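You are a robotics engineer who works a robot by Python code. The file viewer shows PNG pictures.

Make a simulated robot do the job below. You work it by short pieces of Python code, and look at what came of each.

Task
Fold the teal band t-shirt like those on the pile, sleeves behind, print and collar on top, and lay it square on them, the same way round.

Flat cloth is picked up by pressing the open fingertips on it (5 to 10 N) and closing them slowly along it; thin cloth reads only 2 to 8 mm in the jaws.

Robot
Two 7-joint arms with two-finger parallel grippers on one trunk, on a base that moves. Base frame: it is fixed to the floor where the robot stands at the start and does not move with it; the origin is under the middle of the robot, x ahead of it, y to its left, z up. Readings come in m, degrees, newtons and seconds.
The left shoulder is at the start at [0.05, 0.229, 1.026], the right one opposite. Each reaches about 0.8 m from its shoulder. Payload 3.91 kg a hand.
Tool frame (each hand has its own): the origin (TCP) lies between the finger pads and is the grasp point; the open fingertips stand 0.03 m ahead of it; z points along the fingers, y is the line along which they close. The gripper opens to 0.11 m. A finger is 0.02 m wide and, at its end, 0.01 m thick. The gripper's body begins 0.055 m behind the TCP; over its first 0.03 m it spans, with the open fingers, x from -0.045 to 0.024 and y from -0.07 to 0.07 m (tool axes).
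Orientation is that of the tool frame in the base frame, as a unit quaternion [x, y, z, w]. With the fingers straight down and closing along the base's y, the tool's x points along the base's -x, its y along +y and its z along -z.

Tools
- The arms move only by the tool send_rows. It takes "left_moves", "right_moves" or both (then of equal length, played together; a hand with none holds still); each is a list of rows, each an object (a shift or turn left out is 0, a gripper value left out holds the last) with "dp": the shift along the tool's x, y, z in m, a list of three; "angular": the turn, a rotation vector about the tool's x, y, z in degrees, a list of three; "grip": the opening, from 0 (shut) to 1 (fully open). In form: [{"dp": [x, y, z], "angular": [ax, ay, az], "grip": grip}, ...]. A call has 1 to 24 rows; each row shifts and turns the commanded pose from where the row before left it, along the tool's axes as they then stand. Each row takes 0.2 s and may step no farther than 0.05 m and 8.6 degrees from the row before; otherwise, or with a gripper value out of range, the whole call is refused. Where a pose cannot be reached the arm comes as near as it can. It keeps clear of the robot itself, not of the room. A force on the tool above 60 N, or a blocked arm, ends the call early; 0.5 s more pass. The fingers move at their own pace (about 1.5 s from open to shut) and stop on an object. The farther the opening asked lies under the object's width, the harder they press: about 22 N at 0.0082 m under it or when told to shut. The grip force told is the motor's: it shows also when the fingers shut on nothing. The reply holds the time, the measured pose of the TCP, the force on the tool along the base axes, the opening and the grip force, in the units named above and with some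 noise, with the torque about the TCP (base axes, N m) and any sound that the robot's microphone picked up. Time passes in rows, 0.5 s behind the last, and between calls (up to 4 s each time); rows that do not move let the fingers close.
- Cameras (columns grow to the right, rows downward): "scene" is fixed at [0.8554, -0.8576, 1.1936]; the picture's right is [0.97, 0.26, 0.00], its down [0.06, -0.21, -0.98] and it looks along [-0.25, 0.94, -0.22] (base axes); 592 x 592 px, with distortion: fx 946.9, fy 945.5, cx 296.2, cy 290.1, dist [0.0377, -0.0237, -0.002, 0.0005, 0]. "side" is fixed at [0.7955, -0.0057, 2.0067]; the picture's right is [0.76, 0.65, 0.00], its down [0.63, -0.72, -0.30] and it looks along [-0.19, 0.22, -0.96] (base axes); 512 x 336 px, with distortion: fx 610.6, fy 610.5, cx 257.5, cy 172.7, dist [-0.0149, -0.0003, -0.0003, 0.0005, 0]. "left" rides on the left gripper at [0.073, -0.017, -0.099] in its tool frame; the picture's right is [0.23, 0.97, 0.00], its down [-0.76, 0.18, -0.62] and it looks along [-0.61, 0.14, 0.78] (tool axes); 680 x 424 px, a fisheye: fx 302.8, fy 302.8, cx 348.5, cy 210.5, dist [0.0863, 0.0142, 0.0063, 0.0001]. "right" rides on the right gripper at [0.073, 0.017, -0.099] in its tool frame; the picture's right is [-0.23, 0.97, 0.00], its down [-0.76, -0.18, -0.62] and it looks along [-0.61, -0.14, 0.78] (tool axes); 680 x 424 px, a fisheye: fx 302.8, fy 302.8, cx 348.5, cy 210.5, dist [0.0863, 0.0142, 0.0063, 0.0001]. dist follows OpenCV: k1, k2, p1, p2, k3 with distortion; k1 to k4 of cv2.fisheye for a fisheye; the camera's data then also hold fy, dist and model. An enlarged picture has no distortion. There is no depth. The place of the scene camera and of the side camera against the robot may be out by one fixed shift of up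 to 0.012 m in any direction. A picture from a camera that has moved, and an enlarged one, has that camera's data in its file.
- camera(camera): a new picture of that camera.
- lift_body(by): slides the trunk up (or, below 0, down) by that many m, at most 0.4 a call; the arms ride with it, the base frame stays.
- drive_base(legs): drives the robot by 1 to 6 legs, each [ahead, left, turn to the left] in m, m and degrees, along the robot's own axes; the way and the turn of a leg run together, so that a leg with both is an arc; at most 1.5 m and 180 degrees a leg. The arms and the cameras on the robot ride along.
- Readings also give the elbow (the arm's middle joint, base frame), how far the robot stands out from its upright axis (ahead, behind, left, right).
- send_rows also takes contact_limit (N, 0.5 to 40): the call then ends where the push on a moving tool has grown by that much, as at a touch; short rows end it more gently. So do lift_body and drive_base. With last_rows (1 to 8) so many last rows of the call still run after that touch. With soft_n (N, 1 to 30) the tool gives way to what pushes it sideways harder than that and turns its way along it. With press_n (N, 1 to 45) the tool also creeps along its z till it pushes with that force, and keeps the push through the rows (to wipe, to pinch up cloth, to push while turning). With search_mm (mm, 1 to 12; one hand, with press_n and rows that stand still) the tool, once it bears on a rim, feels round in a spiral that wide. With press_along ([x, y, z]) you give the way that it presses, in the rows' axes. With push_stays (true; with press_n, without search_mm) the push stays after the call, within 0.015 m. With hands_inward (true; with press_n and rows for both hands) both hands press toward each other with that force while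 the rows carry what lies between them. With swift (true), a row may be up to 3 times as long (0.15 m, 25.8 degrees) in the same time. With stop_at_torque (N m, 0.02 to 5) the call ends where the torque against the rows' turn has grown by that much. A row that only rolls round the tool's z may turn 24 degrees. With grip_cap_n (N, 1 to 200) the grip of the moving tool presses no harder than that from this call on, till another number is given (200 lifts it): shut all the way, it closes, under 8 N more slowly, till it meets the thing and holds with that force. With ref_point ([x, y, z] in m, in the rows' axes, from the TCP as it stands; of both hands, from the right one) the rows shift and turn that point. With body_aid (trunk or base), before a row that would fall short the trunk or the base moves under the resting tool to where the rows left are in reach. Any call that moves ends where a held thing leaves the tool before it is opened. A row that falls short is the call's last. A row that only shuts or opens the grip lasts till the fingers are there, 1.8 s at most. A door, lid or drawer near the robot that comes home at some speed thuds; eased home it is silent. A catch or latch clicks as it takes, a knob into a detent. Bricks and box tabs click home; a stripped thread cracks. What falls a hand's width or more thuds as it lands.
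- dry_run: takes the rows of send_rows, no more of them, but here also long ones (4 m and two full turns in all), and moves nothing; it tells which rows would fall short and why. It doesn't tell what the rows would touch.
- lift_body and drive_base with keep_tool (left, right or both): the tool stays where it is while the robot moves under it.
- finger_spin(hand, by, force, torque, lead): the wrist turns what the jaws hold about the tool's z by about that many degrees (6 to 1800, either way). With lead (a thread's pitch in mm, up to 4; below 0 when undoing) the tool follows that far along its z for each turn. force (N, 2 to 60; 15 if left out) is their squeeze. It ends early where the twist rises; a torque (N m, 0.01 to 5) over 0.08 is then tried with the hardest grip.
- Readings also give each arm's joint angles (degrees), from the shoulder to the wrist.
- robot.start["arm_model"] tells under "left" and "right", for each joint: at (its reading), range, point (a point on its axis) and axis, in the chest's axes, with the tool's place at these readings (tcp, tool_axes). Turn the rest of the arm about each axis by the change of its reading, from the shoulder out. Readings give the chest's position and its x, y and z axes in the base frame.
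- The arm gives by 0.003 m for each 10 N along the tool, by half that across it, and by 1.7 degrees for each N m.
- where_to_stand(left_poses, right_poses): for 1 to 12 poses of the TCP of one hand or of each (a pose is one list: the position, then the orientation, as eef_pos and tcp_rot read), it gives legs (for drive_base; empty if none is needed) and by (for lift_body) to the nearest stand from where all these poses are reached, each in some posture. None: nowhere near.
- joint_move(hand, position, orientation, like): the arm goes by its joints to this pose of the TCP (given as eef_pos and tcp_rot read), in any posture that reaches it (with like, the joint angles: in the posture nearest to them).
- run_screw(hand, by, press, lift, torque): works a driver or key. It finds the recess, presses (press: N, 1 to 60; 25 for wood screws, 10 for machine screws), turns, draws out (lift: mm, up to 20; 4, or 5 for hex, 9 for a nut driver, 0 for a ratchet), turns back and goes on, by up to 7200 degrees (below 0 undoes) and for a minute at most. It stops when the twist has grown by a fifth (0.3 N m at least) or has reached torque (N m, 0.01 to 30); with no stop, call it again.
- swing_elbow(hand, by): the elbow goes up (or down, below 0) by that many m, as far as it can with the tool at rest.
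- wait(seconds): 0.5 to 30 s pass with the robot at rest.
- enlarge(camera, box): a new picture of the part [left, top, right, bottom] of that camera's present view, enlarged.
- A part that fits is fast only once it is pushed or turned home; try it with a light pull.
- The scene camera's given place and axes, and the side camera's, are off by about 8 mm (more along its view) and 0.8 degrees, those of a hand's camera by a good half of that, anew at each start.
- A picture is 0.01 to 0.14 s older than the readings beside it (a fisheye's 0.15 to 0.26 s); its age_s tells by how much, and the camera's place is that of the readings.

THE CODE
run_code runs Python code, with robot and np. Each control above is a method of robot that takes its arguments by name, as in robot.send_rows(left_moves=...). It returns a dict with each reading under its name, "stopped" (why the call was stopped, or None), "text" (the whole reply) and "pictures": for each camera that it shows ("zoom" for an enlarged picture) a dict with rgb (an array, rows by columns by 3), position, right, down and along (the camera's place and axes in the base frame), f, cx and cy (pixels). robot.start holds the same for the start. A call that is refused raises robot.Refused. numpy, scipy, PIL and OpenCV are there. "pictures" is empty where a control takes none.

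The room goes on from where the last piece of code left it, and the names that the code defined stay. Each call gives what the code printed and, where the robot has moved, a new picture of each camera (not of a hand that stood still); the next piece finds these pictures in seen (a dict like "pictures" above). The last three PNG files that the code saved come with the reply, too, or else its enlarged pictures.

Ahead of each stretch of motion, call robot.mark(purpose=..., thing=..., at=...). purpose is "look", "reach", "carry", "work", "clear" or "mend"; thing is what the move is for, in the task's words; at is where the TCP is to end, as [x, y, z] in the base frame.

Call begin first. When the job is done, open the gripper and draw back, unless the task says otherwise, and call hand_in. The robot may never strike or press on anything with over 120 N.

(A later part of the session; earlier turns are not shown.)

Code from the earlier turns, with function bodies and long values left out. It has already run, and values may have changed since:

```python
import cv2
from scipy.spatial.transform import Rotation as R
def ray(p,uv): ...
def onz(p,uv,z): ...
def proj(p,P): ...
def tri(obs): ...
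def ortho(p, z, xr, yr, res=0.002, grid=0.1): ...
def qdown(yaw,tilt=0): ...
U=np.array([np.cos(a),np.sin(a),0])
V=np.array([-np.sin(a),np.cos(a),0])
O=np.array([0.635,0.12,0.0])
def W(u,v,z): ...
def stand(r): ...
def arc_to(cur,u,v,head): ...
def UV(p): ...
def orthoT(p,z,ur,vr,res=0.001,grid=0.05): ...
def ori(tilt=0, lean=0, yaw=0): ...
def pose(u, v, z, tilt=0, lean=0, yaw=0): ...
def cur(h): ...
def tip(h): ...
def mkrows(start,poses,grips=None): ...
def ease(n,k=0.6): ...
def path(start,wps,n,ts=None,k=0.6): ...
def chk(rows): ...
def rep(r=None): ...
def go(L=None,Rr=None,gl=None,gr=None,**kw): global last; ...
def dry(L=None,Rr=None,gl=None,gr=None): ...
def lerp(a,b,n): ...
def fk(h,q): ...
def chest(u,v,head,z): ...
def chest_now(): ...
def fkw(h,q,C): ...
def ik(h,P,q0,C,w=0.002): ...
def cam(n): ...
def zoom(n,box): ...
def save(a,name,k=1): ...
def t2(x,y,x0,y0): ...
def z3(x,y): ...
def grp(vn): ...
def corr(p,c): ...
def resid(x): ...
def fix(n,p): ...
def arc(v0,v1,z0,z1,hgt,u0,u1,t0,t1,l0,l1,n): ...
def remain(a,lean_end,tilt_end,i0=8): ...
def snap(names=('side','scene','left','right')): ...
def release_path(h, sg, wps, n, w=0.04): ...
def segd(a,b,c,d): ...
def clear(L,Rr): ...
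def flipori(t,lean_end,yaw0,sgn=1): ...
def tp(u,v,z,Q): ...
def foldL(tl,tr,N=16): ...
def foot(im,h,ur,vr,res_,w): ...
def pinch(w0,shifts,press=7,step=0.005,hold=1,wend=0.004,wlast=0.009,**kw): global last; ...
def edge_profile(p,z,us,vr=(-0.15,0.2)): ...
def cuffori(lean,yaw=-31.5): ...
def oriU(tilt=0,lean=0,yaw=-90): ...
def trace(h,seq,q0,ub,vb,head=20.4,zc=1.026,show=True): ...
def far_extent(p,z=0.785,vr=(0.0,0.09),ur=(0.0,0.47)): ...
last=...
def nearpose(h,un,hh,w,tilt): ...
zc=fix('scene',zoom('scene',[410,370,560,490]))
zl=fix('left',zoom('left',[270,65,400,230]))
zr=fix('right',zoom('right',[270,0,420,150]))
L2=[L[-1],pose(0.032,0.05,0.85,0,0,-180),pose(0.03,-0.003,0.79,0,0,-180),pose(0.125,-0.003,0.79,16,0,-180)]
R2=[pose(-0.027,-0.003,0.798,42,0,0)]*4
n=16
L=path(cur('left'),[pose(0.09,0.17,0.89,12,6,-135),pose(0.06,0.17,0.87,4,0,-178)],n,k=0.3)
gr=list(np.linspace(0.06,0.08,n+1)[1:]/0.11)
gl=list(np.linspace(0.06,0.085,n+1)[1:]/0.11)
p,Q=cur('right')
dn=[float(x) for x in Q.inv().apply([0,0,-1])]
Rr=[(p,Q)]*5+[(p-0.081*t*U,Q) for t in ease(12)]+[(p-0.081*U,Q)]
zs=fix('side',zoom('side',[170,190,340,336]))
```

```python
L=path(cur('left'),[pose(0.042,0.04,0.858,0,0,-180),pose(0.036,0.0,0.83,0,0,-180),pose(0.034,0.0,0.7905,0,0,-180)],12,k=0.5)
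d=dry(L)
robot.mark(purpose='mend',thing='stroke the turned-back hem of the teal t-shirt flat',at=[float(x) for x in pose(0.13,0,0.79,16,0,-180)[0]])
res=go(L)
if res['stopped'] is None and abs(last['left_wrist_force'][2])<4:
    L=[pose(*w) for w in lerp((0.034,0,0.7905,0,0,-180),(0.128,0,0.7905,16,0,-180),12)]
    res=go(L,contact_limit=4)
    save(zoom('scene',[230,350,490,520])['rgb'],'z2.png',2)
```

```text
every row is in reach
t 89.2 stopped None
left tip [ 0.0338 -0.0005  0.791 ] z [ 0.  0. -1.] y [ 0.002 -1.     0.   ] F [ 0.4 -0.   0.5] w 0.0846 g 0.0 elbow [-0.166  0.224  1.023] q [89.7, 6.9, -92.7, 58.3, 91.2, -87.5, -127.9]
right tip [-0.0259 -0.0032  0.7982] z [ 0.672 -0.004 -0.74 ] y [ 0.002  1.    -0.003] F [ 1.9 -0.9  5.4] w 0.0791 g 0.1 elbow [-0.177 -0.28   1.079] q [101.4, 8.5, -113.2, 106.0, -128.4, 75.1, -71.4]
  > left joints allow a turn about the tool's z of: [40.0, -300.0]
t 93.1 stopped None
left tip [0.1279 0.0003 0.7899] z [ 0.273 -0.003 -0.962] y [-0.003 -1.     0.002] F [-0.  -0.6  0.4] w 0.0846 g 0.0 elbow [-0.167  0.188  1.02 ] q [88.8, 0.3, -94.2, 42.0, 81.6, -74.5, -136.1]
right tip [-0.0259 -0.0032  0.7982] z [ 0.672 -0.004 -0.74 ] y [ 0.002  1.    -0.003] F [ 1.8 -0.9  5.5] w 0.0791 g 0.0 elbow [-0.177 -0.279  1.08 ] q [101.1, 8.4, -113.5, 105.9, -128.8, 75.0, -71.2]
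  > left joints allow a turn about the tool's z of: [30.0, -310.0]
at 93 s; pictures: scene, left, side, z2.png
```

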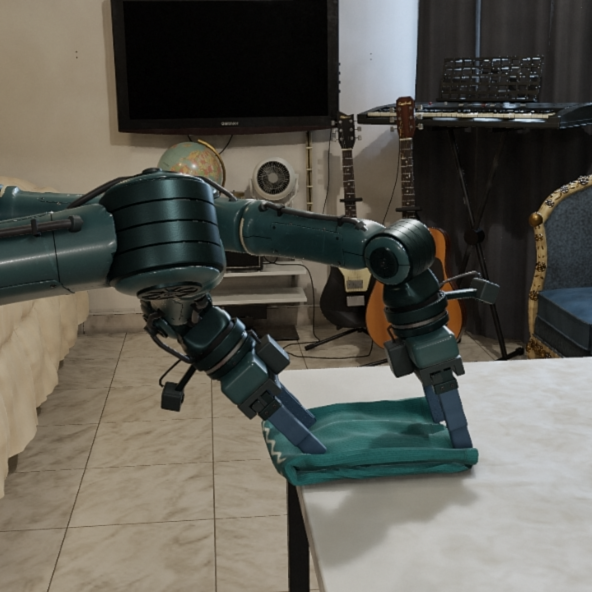

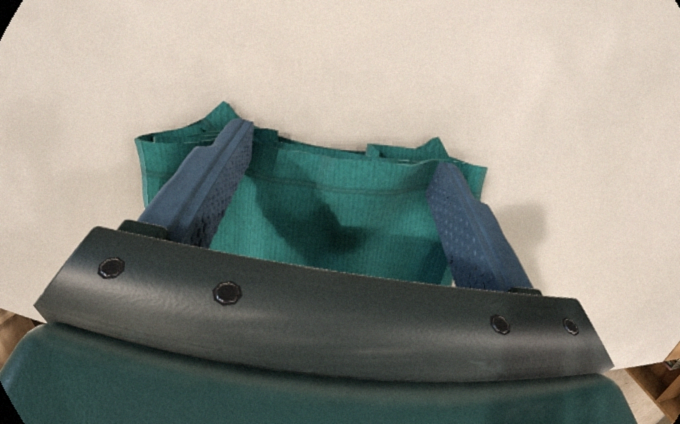

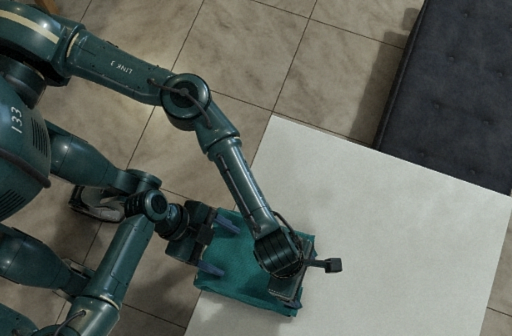

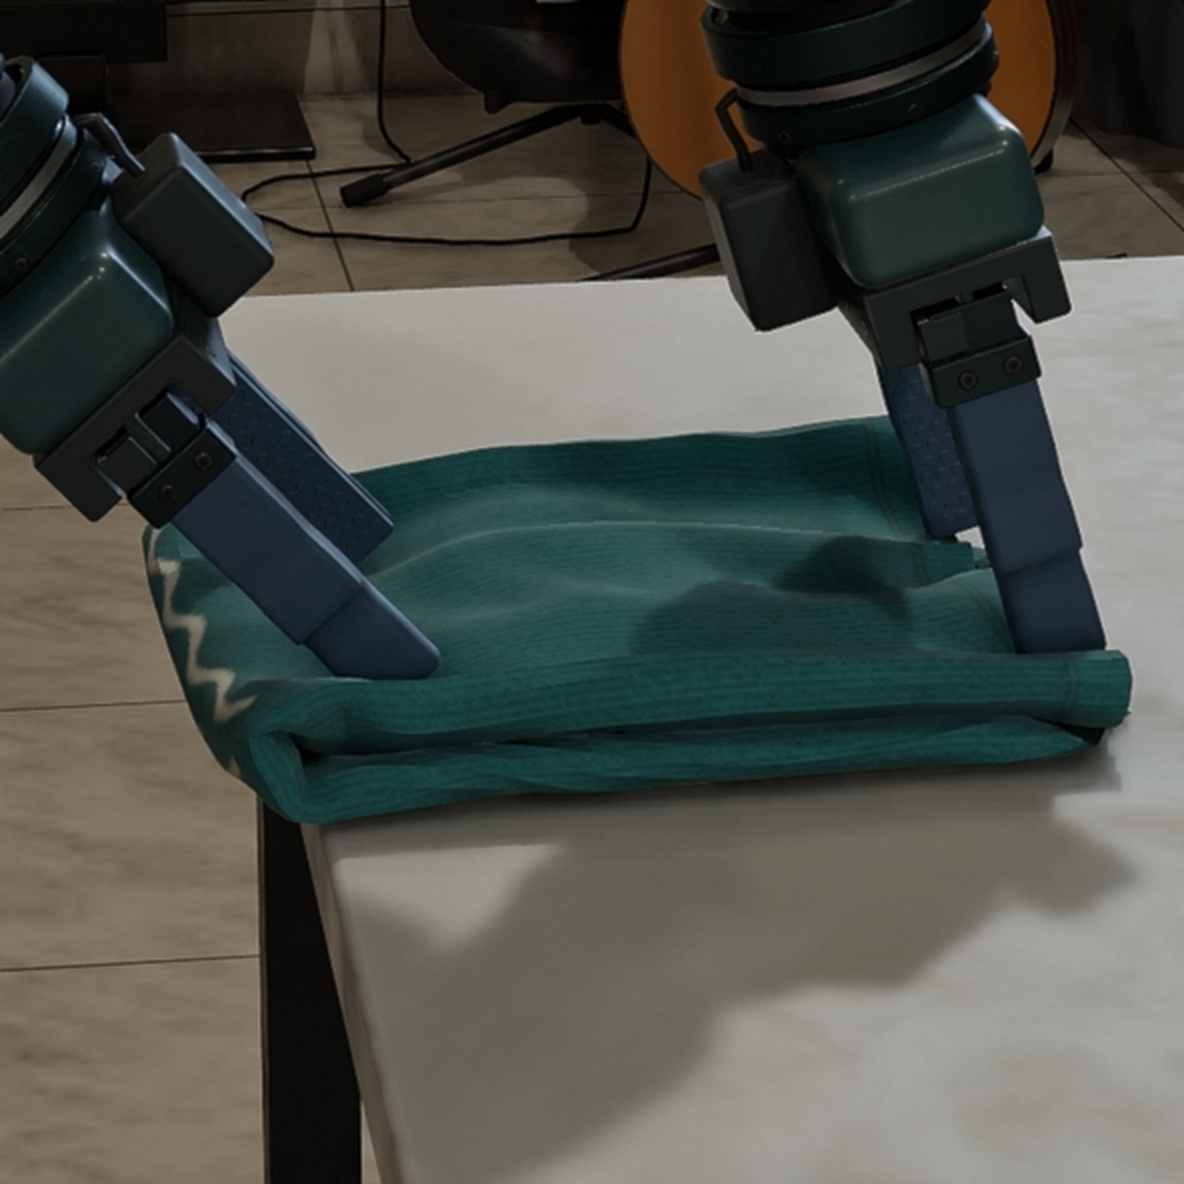

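```python
p,Q=cur('right')
def build(tilt):
    Rr=[(p,Q)]*2+[(p-0.003*U,Q),(p-0.007*U,Q),(p-0.009*U,Q)]
    Rr+=path(Rr[-1],[pose(-0.04,-0.003,0.83,43,0,-6),pose(-0.095,-0.004,0.85,tilt-10,0,-55),pose(-0.125,-0.005,0.82,tilt,0,-90)],19,ts=[0,0.14,0.62,1],k=0.3)
    return Rr
L=path(cur('left'),[pose(0.13,0.004,0.83,16,0,-180),pose(0.10,0.11,0.93,8,12,-135),pose(0.05,0.18,0.98,0,25,-90)],20,k=0.4); L+=[L[-1]]*4
for tilt in(70,64,58):
    Rr=build(tilt); print(tilt,chk(mkrows(cur('right'),Rr)),chk(mkrows(cur('left'),L)))
    ext=[pose(-0.10,-0.005,0.805,tilt,0,-90),pose(-0.054,-0.005,0.79,tilt,0,-90),pose(-0.03,-0.01,0.87,45,0,-90),pose(0.02,-0.03,0.97,20,0,-90),pose(0.04,-0.08,1.04,10,0,-90),pose(0.055,-0.18,1.06,8,0,-180),pose(0.07,-0.275,1.07,12,0,-270)]
    d=dry(None,Rr[1::2]+ext)
d=dry(L,None)
print(clear(L,build(64)))
```

```text
70 (np.float64(0.0115), np.float64(6.52)) (np.float64(0.0193), np.float64(7.1))
right hand would fall short: row 16, 17, 18 (row 16: the arm would meet the other arm; short by 0.047 m and 9.0 degrees; another posture of the arm reaches the last pose; with body_aid the robot looks for a place from which the rows are in reach)
64 (np.float64(0.0115), np.float64(6.32)) (np.float64(0.0193), np.float64(7.1))
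right hand would fall short: row 16, 17, 18 (row 16: the arm would meet the other arm; short by 0.047 m and 9.0 degrees; another posture of the arm reaches the last pose; with body_aid the robot looks for a place from which the rows are in reach)
58 (np.float64(0.0115), np.float64(6.21)) (np.float64(0.0193), np.float64(7.1))
right hand would fall short: row 16, 17, 18 (row 16: the arm would meet the other arm; short by 0.048 m and 9.0 degrees; another posture of the arm reaches the last pose; with body_aid the robot looks for a place from which the rows are in reach)
every row is in reach
[0.151, 0.156, 0.164, 0.171, 0.177, 0.178, 0.179, 0.182, 0.189, 0.197, 0.206, 0.216, 0.226, 0.236, 0.246, 0.254, 0.261, 0.268, 0.276, 0.282, 0.287, 0.287, 0.287, 0.287]
at 93 s; pictures: scene, side
```

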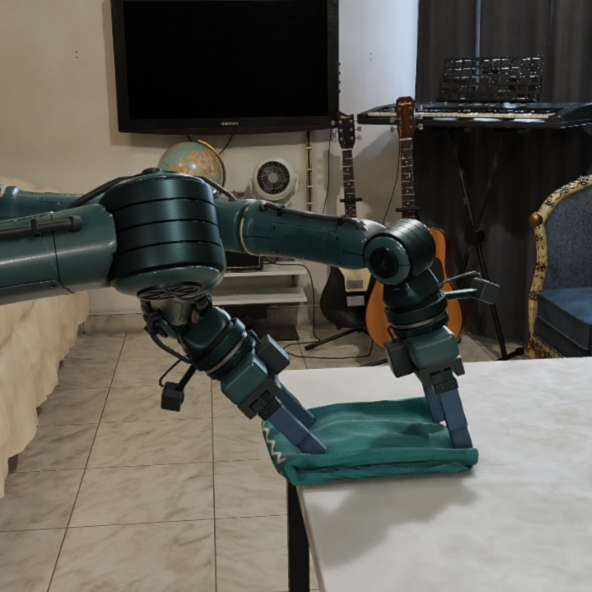

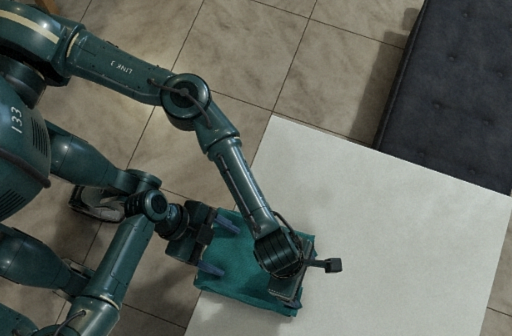

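```python
TG=68
Rr=[(p,Q)]*2+[(p-0.003*U,Q),(p-0.007*U,Q),(p-0.009*U,Q)]
Rr+=path(Rr[-1],[pose(-0.04,-0.003,0.83,43,0,-6),pose(-0.092,-0.004,0.85,TG-10,0,-55),pose(-0.113,-0.005,0.815,TG,0,-90)],19,ts=[0,0.14,0.62,1],k=0.3)
gr=[None]*8+list(np.linspace(0.079,0.065,5)[1:]/0.11)+[0.065/0.11]*12
ext=[pose(-0.054,-0.005,0.79,TG,0,-90),pose(-0.03,-0.01,0.87,45,0,-90),pose(0.02,-0.03,0.97,20,0,-90),pose(0.04,-0.08,1.04,10,0,-90),pose(0.055,-0.18,1.06,8,0,-180),pose(0.07,-0.275,1.07,12,0,-270)]
d=dry(L[1::2]+[L[-1]]*6,Rr[1::2]+ext)
d2=dry(L,Rr)
if 'every row' in d2['text']:
    robot.mark(purpose='reach',thing='fold of the folded teal t-shirt',at=[float(x) for x in ext[0][0]])
    res=go(L,Rr,None,gr)
    P18=snap()
    save(zoom('scene',[190,340,490,530])['rgb'],'z2.png',2)
    zs=fix('side',zoom('side',[170,190,340,336])); save(orthoT(zs,0.795,(-0.12,0.18),(-0.12,0.12),0.0004,0.02),'o.png')
```

```text
every row is in reach
every row is in reach
t 98.4 stopped None
left tip [0.0506 0.1795 0.9799] z [-0.001 -0.421 -0.907] y [ 1.    -0.004  0.001] F [-0.1 -0.5 -0.2] w 0.0846 g 0.1 elbow [-0.215  0.37   1.081] q [101.1, 35.3, -79.4, 58.1, 111.7, -97.9, -60.6]
right tip [-0.1132 -0.0064  0.8128] z [ 0.927  0.01  -0.374] y [ 0.374 -0.004  0.927] F [ 0.5 -0.6  0.2] w 0.0653 g 0.0 elbow [-0.185 -0.189  1.095] q [105.4, -8.5, -127.5, 124.7, -146.4, 102.0, 54.6]
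  > left joints allow a turn about the tool's z of: [110.0, -240.0]
  > right joints allow a turn about the tool's z of: [140.0, -60.0]
at 98 s; pictures: scene, right, left, side, z2.png, o.png
```

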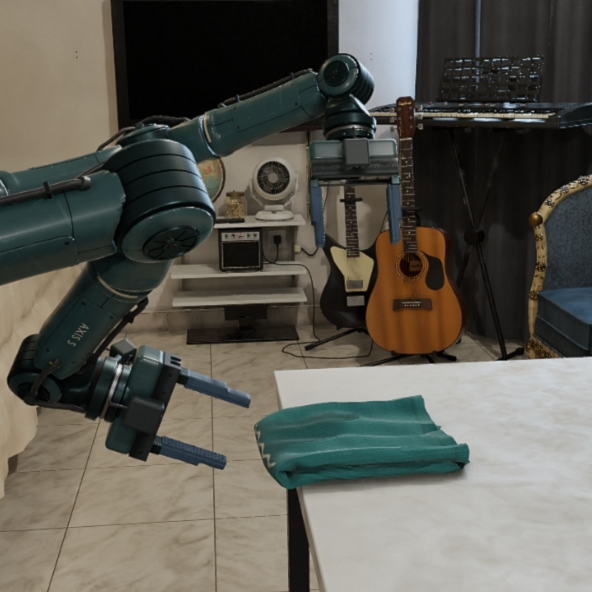

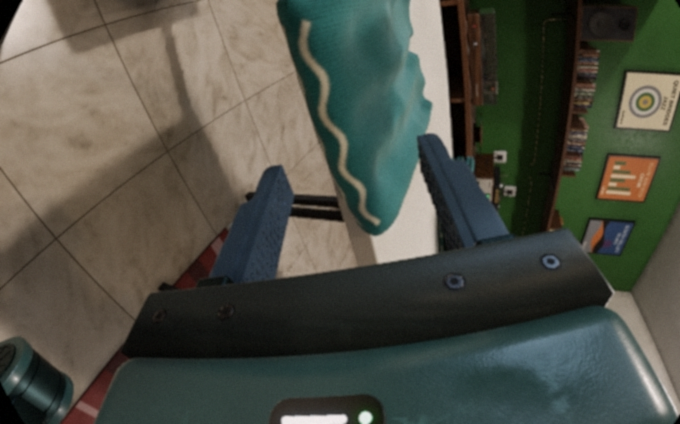

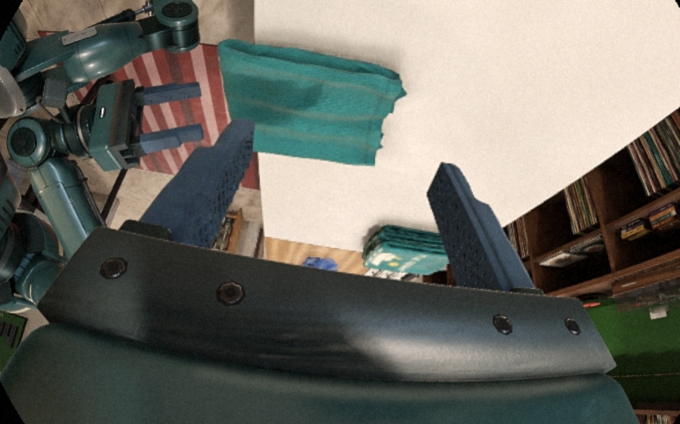

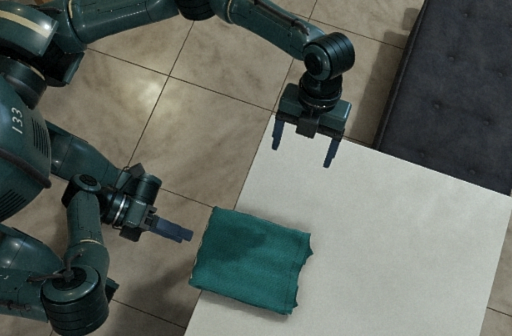

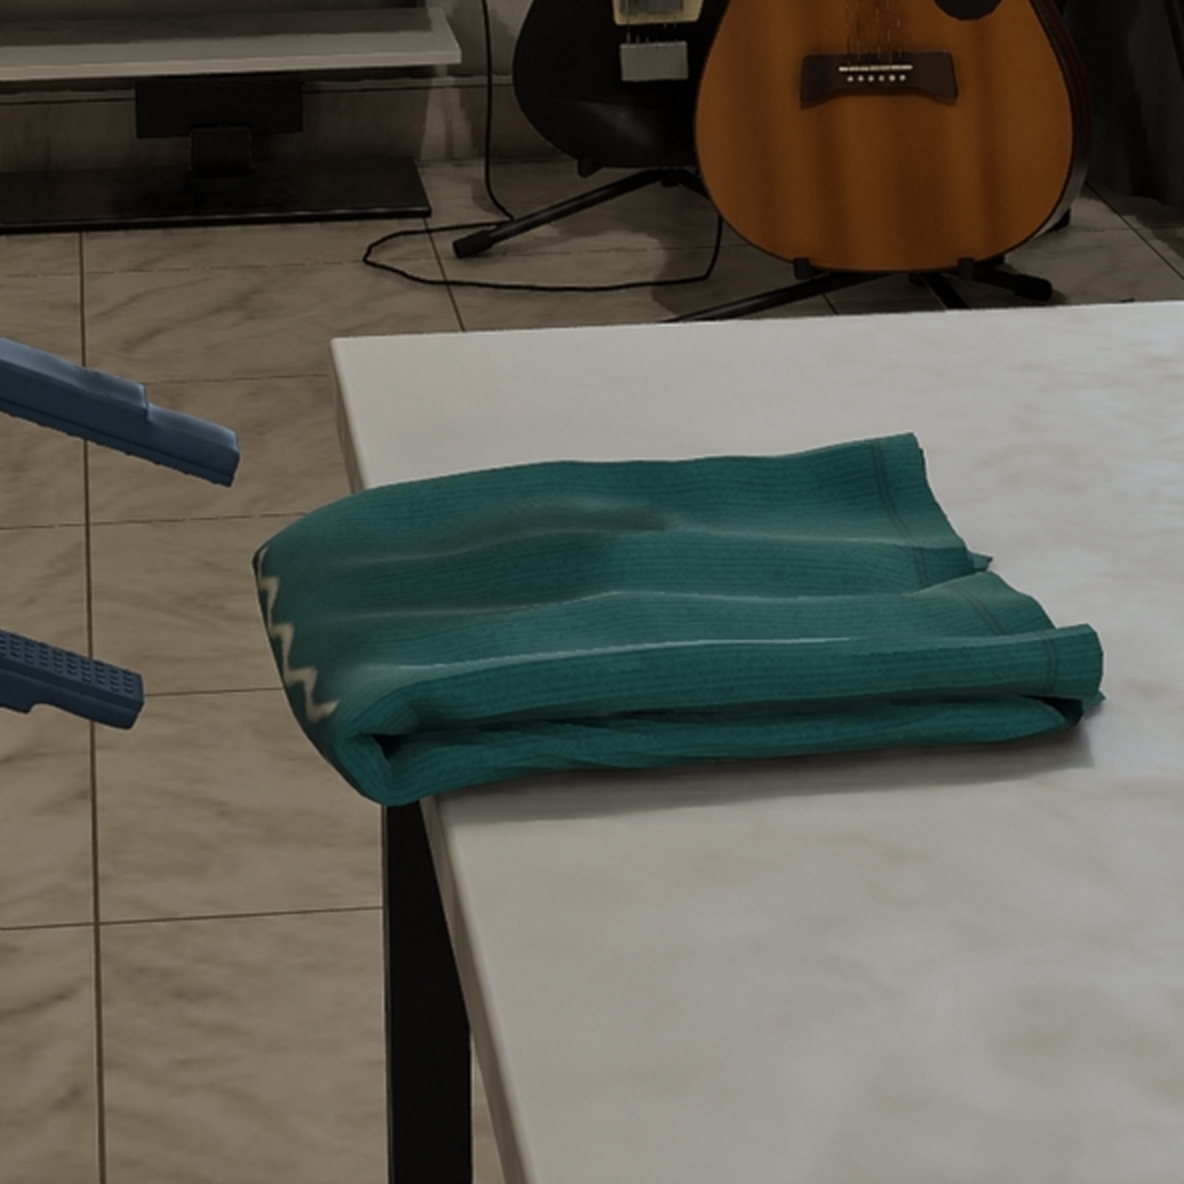

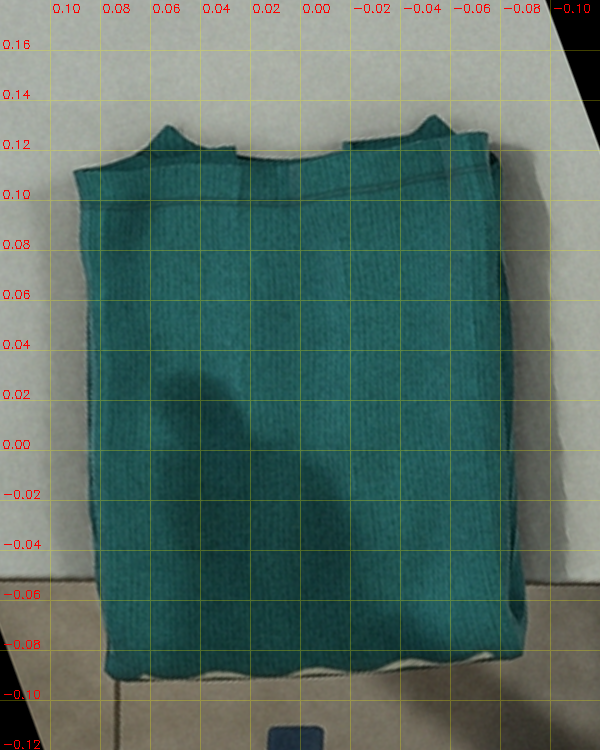

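```python
Qg=R.from_euler('z',2.7,degrees=True)*ori(TG,0,-90)
Rr=path(cur('right'),[tp(-0.055,-0.0045,0.789,Qg)],8); gr=[0.065/0.11]*7+[0.055/0.11]
res=go(None,Rr,None,gr,contact_limit=6)
if res['stopped'] is None:
    res=robot.send_rows(right_moves=[{'grip':0.04/0.11},{'grip':0.0}]); last={**last,**res}; rep(res)
    save(zoom('scene',[190,340,490,530])['rgb'],'z2.png',2)
    zs=fix('side',zoom('side',[170,190,340,336])); save(orthoT(zs,0.795,(-0.12,0.18),(-0.12,0.12),0.0004,0.02),'o.png')
```

```text
t 101.3 stopped None
left tip [0.0507 0.1795 0.9799] z [-0.001 -0.421 -0.907] y [ 1.    -0.004  0.001] F [-0.2 -0.7 -0.2] w 0.0846 g 0.0 elbow [-0.216  0.369  1.081] q [101.1, 35.3, -79.4, 58.1, 111.7, -97.9, -60.6]
right tip [-0.0548 -0.0048  0.7888] z [ 0.923  0.038 -0.383] y [0.383 0.018 0.924] F [-0.1 -0.3  0.3] w 0.0554 g 0.1 elbow [-0.18  -0.207  1.089] q [104.4, -5.6, -132.9, 115.6, -152.6, 89.8, 50.6]
  > right joints allow a turn about the tool's z of: [130.0, -60.0]
t 103.0 stopped None
left tip [0.0506 0.1795 0.98  ] z [-0.001 -0.421 -0.907] y [ 1.    -0.004  0.001] F [-0.2 -0.6 -0.2] w 0.0846 g 0.2 elbow [-0.216  0.369  1.081] q [101.1, 35.3, -79.4, 58.1, 111.7, -97.9, -60.6]
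right tip [-0.0555 -0.0045  0.7897] z [ 0.924  0.038 -0.381] y [0.38  0.019 0.925] F [ 0.9 -0.3  1.8] w 0.0062 g 21.6 elbow [-0.18  -0.207  1.09 ] q [104.5, -5.6, -132.8, 115.7, -152.6, 90.0, 50.7]
  > right joints allow a turn about the tool's z of: [130.0, -60.0]
at 103 s; pictures: scene, right, side, z2.png, o.png
```

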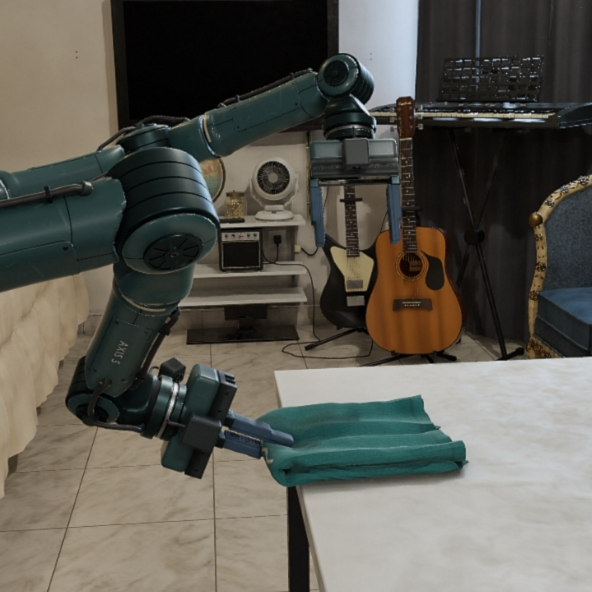

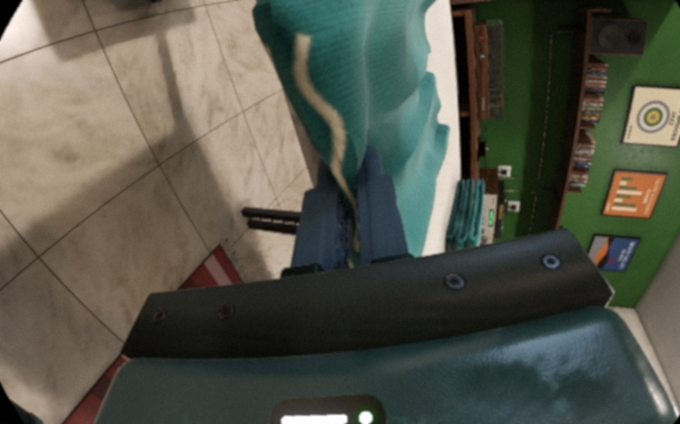

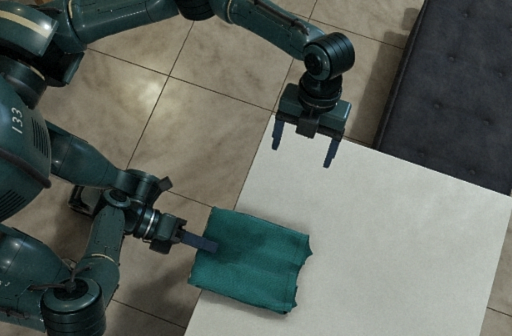

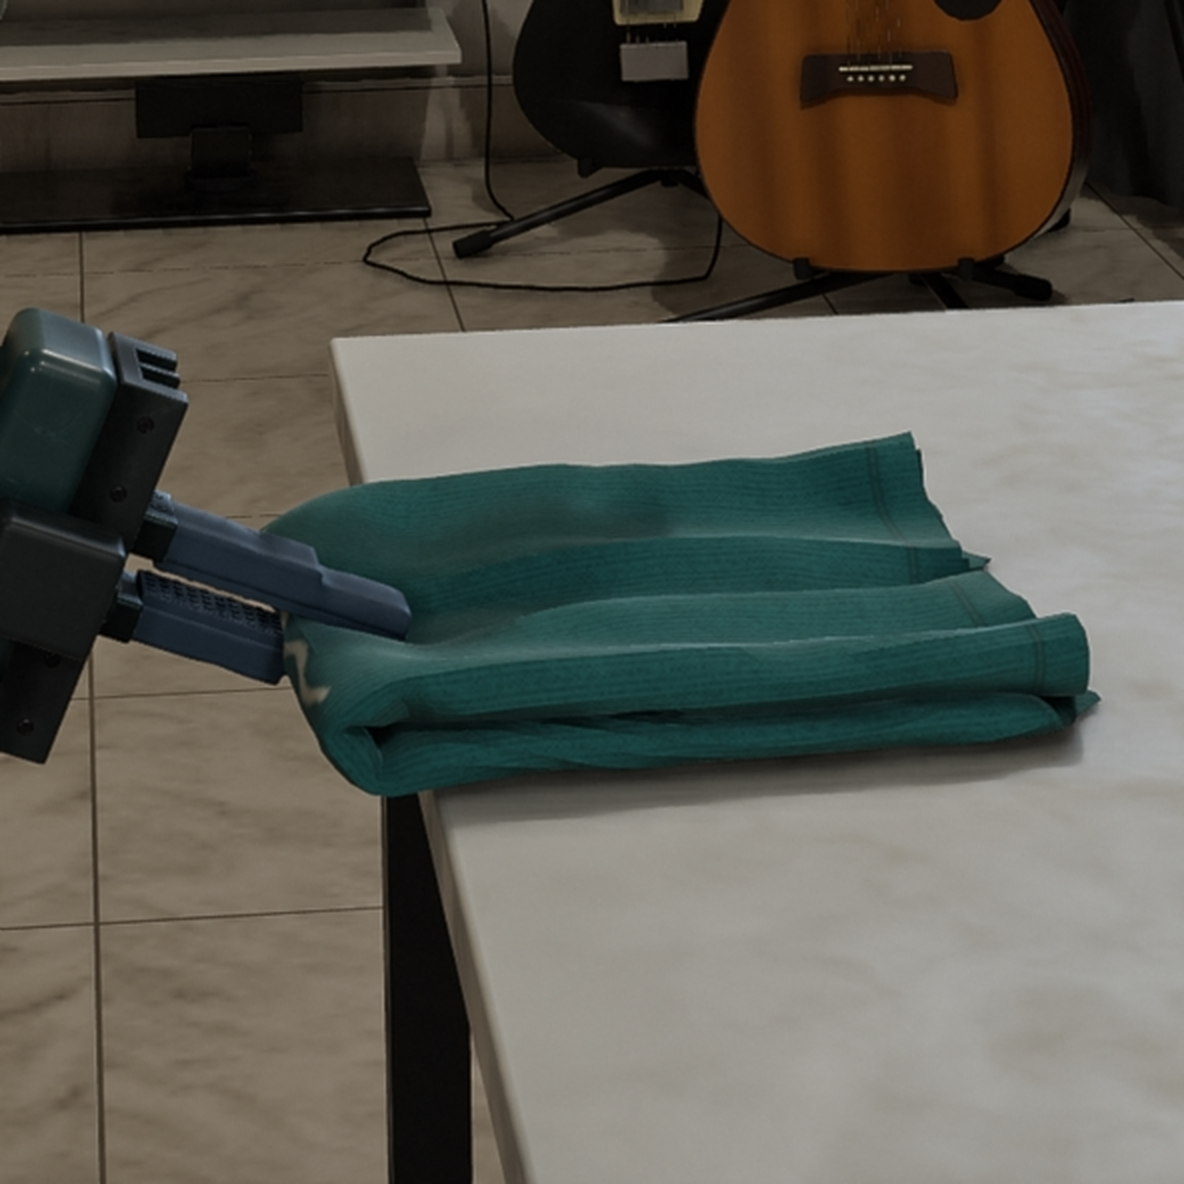

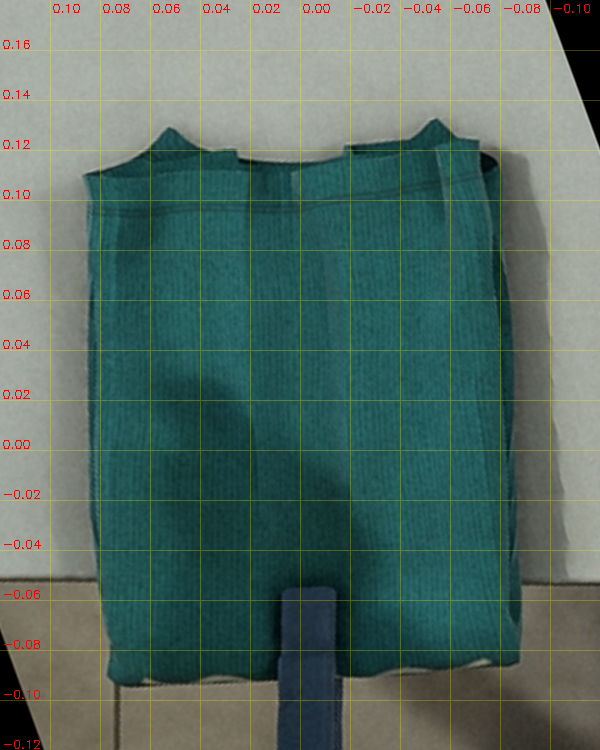

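```python
def oh(head,tilt,yaw,lean=0): return R.from_euler('z',head,degrees=True)*ori(tilt,lean,yaw)
Rr=path(cur('right'),[tp(-0.05,-0.0045,0.83,oh(2.7,58,-90)),tp(-0.02,-0.004,0.90,oh(2.7,36,-90)),tp(0.025,-0.008,0.97,oh(2,15,-90)),tp(0.045,-0.04,1.02,oh(0,7,-92))],17)
print(chk(mkrows(cur('right'),Rr)),min(clear([cur('left')]*17,Rr)))
d=dry(None,Rr)
if 'every row' in d['text']:
    robot.mark(purpose='carry',thing='folded teal t-shirt to the pile',at=[float(x) for x in pose(0.243,-0.385,0.865,62,0,-270)[0]])
    res=go(None,Rr)
    save(zoom('scene',[290,190,530,480])['rgb'],'z2.png',1.6)
    save(cam('left')['rgb'],'z1.png',1.5)
```

```text
(np.float64(0.0218), np.float64(5.42)) 0.189
every row is in reach
t 112.1 stopped None
left tip [0.0507 0.1795 0.9799] z [-0.001 -0.421 -0.907] y [ 1.    -0.004  0.001] F [-0.4 -0.5  0.1] w 0.0846 g 0.0 elbow [-0.216  0.369  1.081] q [101.2, 35.3, -79.4, 58.1, 111.7, -98.0, -60.6]
right tip [ 0.0453 -0.0395  1.0204] z [ 0.126 -0.005 -0.992] y [ 0.992 -0.031  0.126] F [-0.2  0.2 -0.7] w 0.0057 g 22.4 elbow [-0.205 -0.227  1.165] q [117.4, -0.9, -100.9, 43.1, -68.2, 97.4, -45.5]
  > right joints allow a turn about the tool's z of: [220.0, -120.0]
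at 112 s; pictures: scene, right, side, z2.png, z1.png
```

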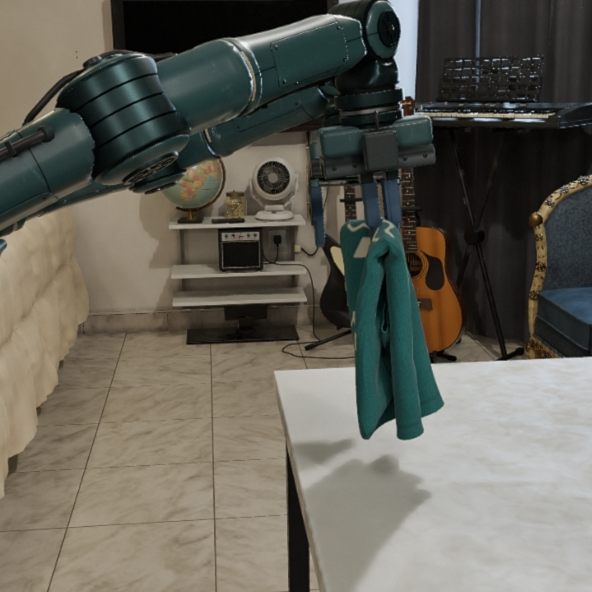

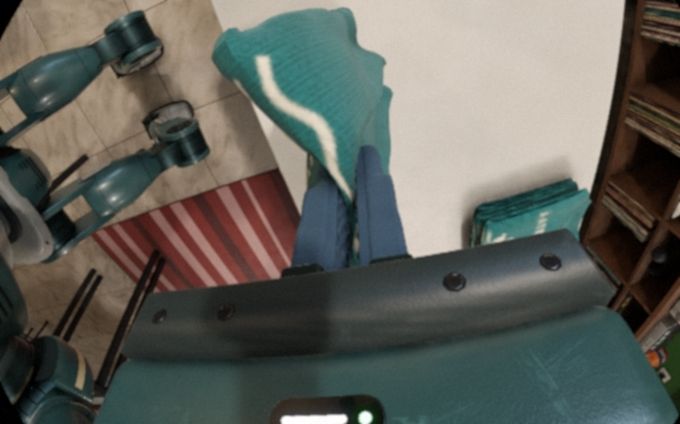

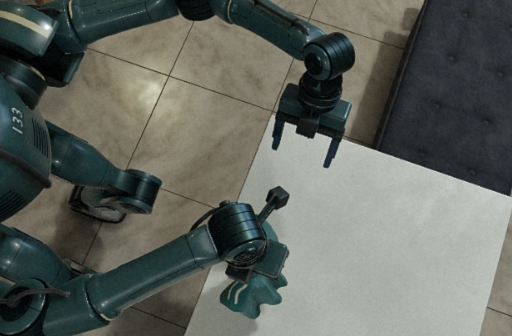

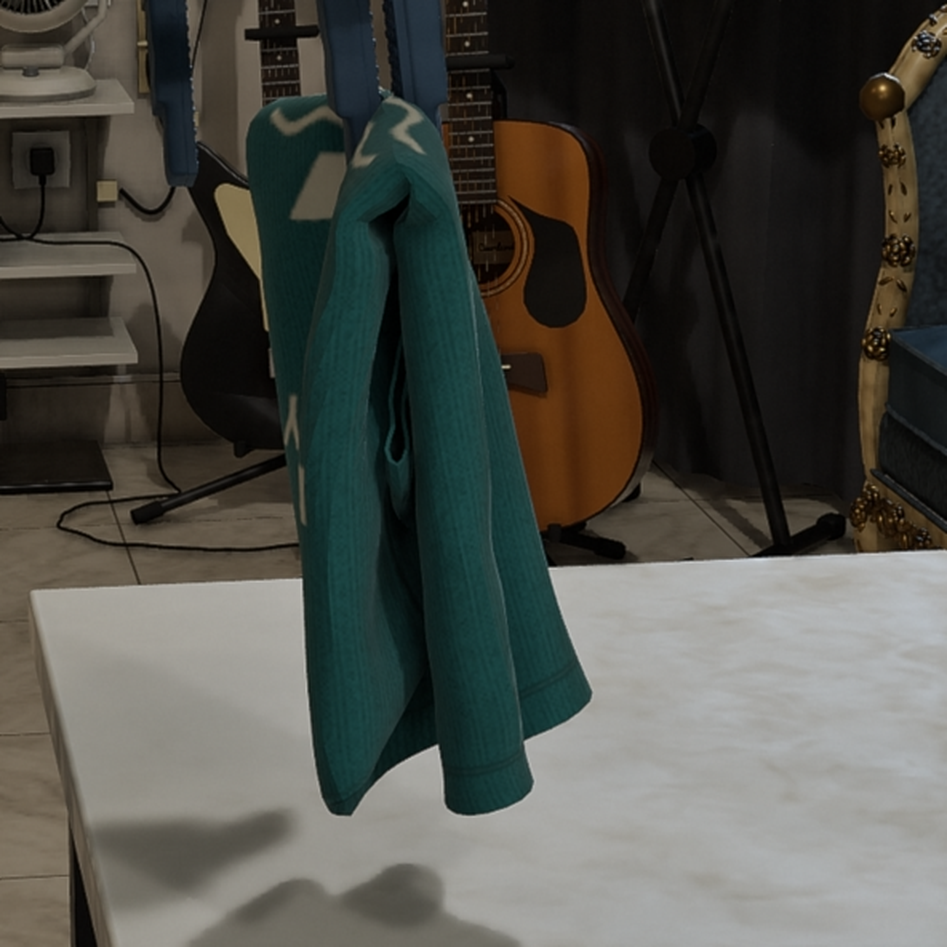

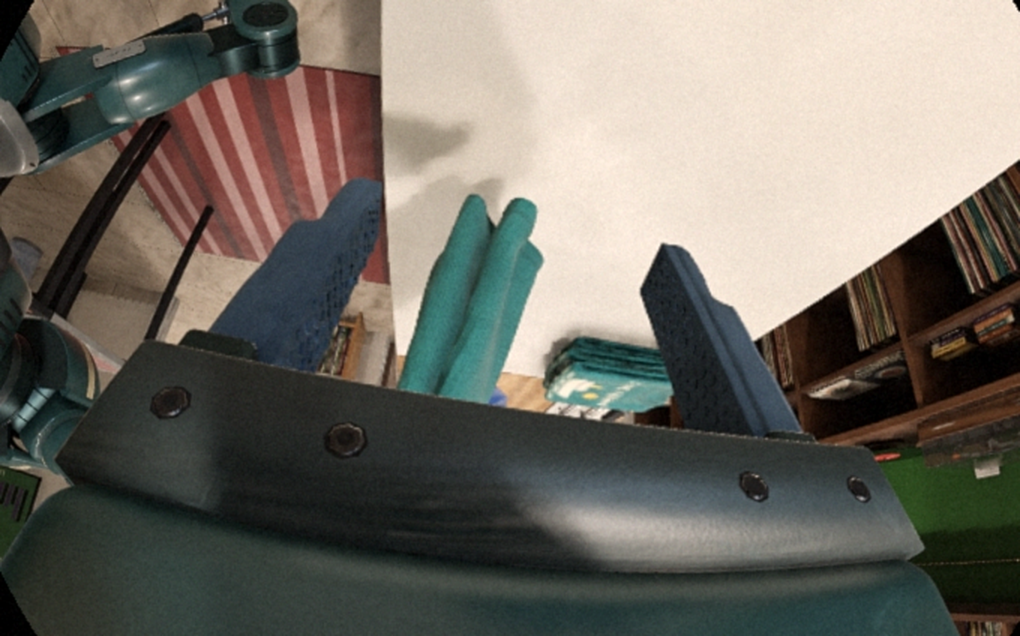

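```python
lay=[(0.30,-0.385,1.07,14),(0.40,-0.385,1.055,28),(0.385,-0.385,1.025,31),(0.335,-0.385,0.985,40),(0.285,-0.385,0.93,51),(0.255,-0.385,0.88,59),(0.241,-0.385,0.858,62),(0.19,-0.385,0.875,55),(0.15,-0.385,0.95,40)]
b0=UV(last['chest position'])
for ub,vb in((-0.30,-0.13),(-0.32,-0.16),(-0.32,-0.10),(-0.34,-0.16),(-0.32,-0.22)):
    du,dv=b0[0]-ub,b0[1]-vb
    ps=[pose(0.05,-0.15,1.05,7,0,-180),pose(0.06,-0.385+dv,1.07,12,0,-270)]+[pose(u+du,v+dv,z,t,0,-270) for u,v,z,t in lay[1:]]
    print(ub,vb,end=' '); d=dry(None,ps)
```

```text
-0.3 -0.13 every row is in reach
-0.32 -0.16 every row is in reach
-0.32 -0.1 right hand would fall short: row 3 (row 3: joint 4 at its end (1 is at the shoulder); short by 0.005 m and 0.0 degrees; another posture of the arm reaches the last pose; with body_aid the robot looks for a place from which the rows are in reach)
-0.34 -0.16 right hand would fall short: row 3 (row 3: the arm is stretched; short by 0.036 m and 4.0 degrees; another posture of the arm reaches the last pose; with body_aid the robot looks for a place from which the rows are in reach)
-0.32 -0.22 right hand would fall short: row 3 (row 3: the arm is stretched; short by 0.006 m and 1.0 degrees; another posture of the arm reaches the last pose; with body_aid the robot looks for a place from which the rows are in reach)
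at 113 s; pictures: scene, side
```

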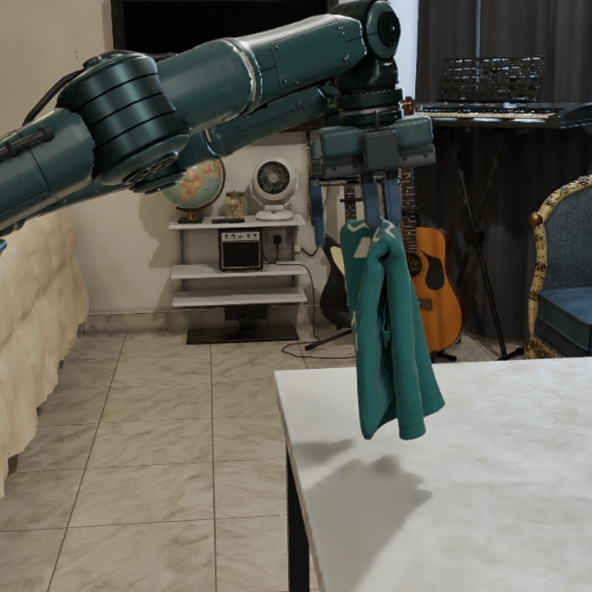

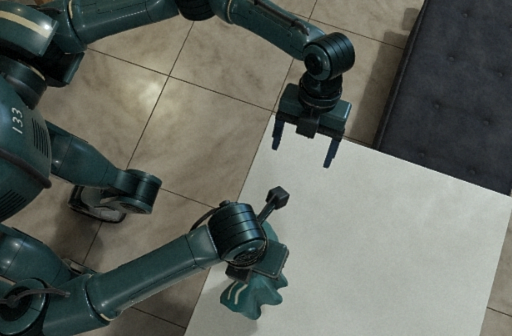

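```python
n=24
Rr=path(cur('right'),[pose(0.052,-0.15,1.055,7,0,-181),pose(0.06,-0.254,1.07,11,0,-270)],n,ts=[0,0.5,1],k=0.22)
L=path(cur('left'),[pose(0.075,0.10,0.99,0,42,-90)],n)
print(chk(mkrows(cur('right'),Rr)),min(clear(L,Rr)))
d=dry(L,Rr)
if 'every row' in d['text']:
    res=go(L,Rr)
    if res['stopped'] is None:
        b=UV(last['chest position']); hd=last['robot x, y, heading'][2]
        leg=arc_to([last['chest position'][0],last['chest position'][1],hd],-0.297,-0.15,hd); print(leg)
        res=robot.drive_base(legs=[leg]); last={**last,**res}; rep(res); print(UV(last['chest position']),last['robot x, y, heading'])
```

```text
(np.float64(0.0103), np.float64(8.25)) 0.229
every row is in reach
t 119.1 stopped None
left tip [0.0752 0.1002 0.9899] z [-0.002 -0.667 -0.745] y [ 1.     0.002 -0.004] F [-0.2 -0.7  0.1] w 0.0846 g 0.1 elbow [-0.195  0.338  1.062] q [96.2, 28.5, -73.6, 50.9, 119.9, -89.7, -61.1]
right tip [ 0.0601 -0.254   1.0681] z [ 0.189  0.008 -0.982] y [-0.982 -0.    -0.189] F [ 0.   0.1 -0.6] w 0.0051 g 22.1 elbow [-0.254 -0.357  1.207] q [130.2, 23.1, -120.4, 53.3, -57.8, 92.6, 113.0]
  > left joints allow a turn about the tool's z of: [110.0, -240.0]
  > right joints allow a turn about the tool's z of: [60.0, -290.0]
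[0.2337908077000423, -0.12876448433248913, 0.0]
t 121.2 stopped None
left tip [ 0.304  -0.027   0.9897] z [-0.002 -0.667 -0.745] y [ 1.     0.002 -0.004] F [-0.4 -0.6  0.1] w 0.0846 g 0.0 elbow [0.033 0.212 1.062] q [96.1, 28.7, -73.6, 51.3, 119.9, -89.6, -61.0]
right tip [ 0.2896 -0.3806  1.0683] z [ 0.189  0.008 -0.982] y [-0.982 -0.    -0.189] F [-0.2 -0.2 -0.7] w 0.0051 g 21.8 elbow [-0.024 -0.484  1.207] q [130.2, 23.1, -120.4, 53.3, -57.8, 92.6, 113.0]
[-0.2996 -0.146   1.0264] [0.4052, -0.1271, 19.9]
at 121 s; pictures: scene, right, left, side
```

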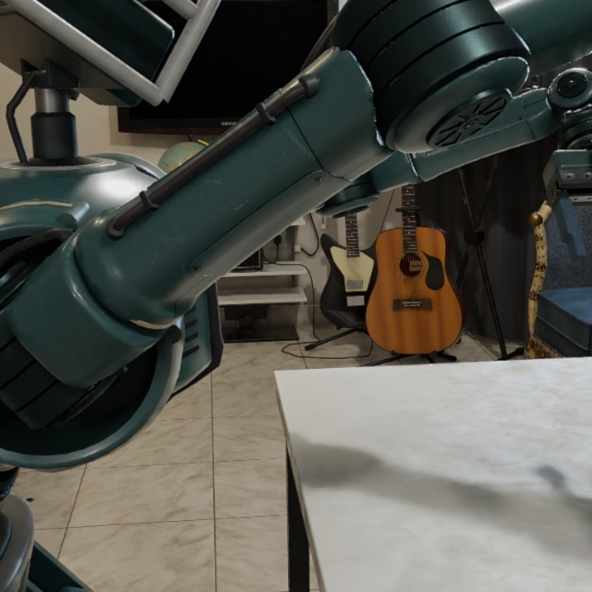

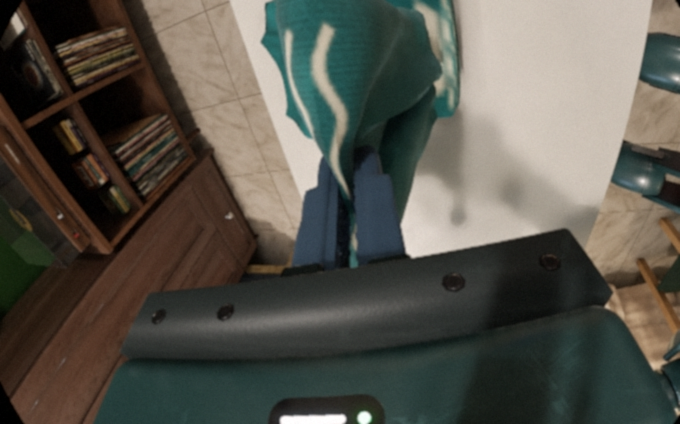

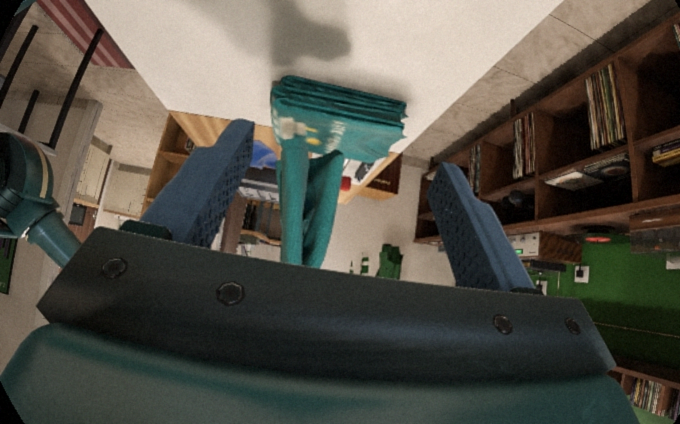

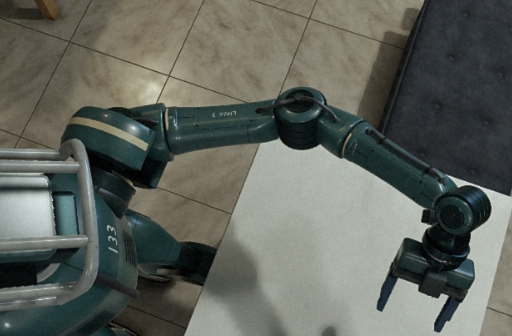

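```python
def sideview(p,v,ur=(0.12,0.5),zr=(0.76,1.1),res=0.0005,grid=0.02):
    us=np.arange(ur[0],ur[1],res); zs_=np.arange(zr[1],zr[0],-res)
    Z,A=np.meshgrid(zs_,us,indexing='ij')
    Pw=O+A.reshape(-1,1)*U+v*V+Z.reshape(-1,1)*np.array([0,0,1.])
    uv=proj(p,Pw).astype(np.float32)
    im=cv2.remap(np.ascontiguousarray(p['rgb']),uv[:,0].reshape(A.shape),uv[:,1].reshape(A.shape),cv2.INTER_CUBIC); ov=im.copy()
    for x in np.arange(np.ceil(zr[0]/grid)*grid,zr[1],grid):
        r_=int(round((zr[1]-x)/res)); cv2.line(ov,(0,r_),(im.shape[1],r_),(255,255,0),1)
        for i in(im,ov): cv2.putText(i,f'{x:.2f}',(2,r_-2),0,0.4,(255,0,0),1)
    for y in np.arange(np.ceil(ur[0]/grid)*grid,ur[1],grid):
        c=int(round((y-ur[0])/res)); cv2.line(ov,(c,0),(c,im.shape[0]),(255,255,0),1)
        for i in(im,ov): cv2.putText(i,f'{y:.2f}',(c+2,12),0,0.4,(255,0,0),1)
    return cv2.addWeighted(im,0.8,ov,0.2,0)
zl=fix('left',zoom('left',[245,60,455,270]))
save(np.hstack([sideview(zl,-0.30),orthoT(zl,0.838,(0.14,0.48),(-0.52,-0.24),0.0005,0.02)[:680]]),'o.png')
save(zoom('right',[230,0,480,250])['rgb'],'z1.png')
print(UV(zl['position']))
```

```text
Traceback (most recent call last):
  File "code57", line 16, in <module>
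    save(np.hstack([sideview(zl,-0.30),orthoT(zl,0.838,(0.14,0.48),(-0.52,-0.24),0.0005,0.02)[:680]]),'o.png')
         ~~~~~~~~~^^^^^^^^^^^^^^^^^^^^^^^^^^^^^^^^^^^^^^^^^^^^^^^^^^^^^^^^^^^^^^^^^^^^^^^^^^^^^^^^^^^
ValueError: all the input array dimensions except for the concatenation axis must match exactly, but along dimension 0, the array at index 0 has size 681 and the array at index 1 has size 680
at 123 s; pictures: 241_zoom.png
```

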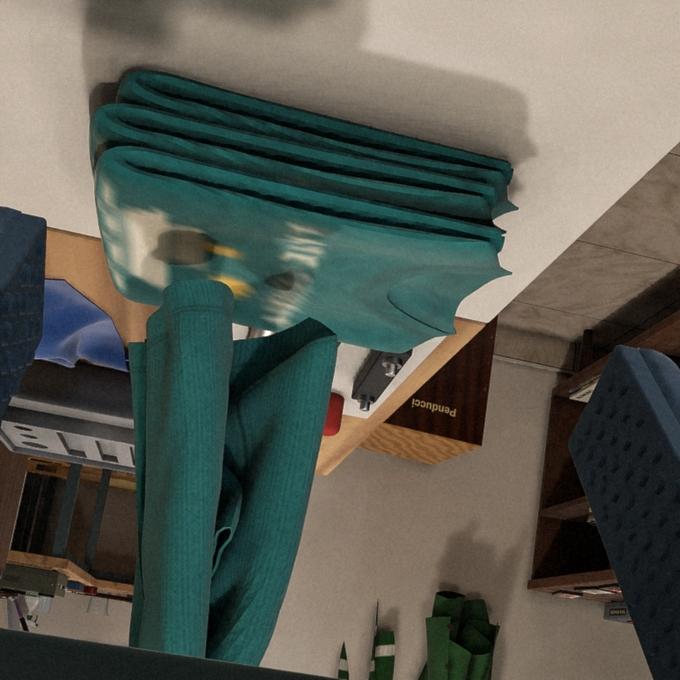

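```python
def hs(ims):
    m=min(len(i) for i in ims); return np.hstack([i[:m] for i in ims])
save(hs([sideview(zl,-0.30),orthoT(zl,0.838,(0.14,0.48),(-0.52,-0.24),0.0005,0.02)]),'o.png')
save(zoom('right',[230,0,480,250])['rgb'],'z1.png')
print(UV(zl['position'])); rep()
```

```text
[0.2887 0.1091 1.0391]
t 121.2 stopped None
left tip [ 0.304  -0.027   0.9897] z [-0.002 -0.667 -0.745] y [ 1.     0.002 -0.004] F [-0.4 -0.6  0.1] w 0.0846 g 0.0 elbow [0.033 0.212 1.062] q [96.1, 28.7, -73.6, 51.3, 119.9, -89.6, -61.0]
right tip [ 0.2896 -0.3806  1.0683] z [ 0.189  0.008 -0.982] y [-0.982 -0.    -0.189] F [-0.2 -0.2 -0.7] w 0.0051 g 21.8 elbow [-0.024 -0.484  1.207] q [130.2, 23.1, -120.4, 53.3, -57.8, 92.6, 113.0]
at 123 s; pictures: o.png, z1.png
```

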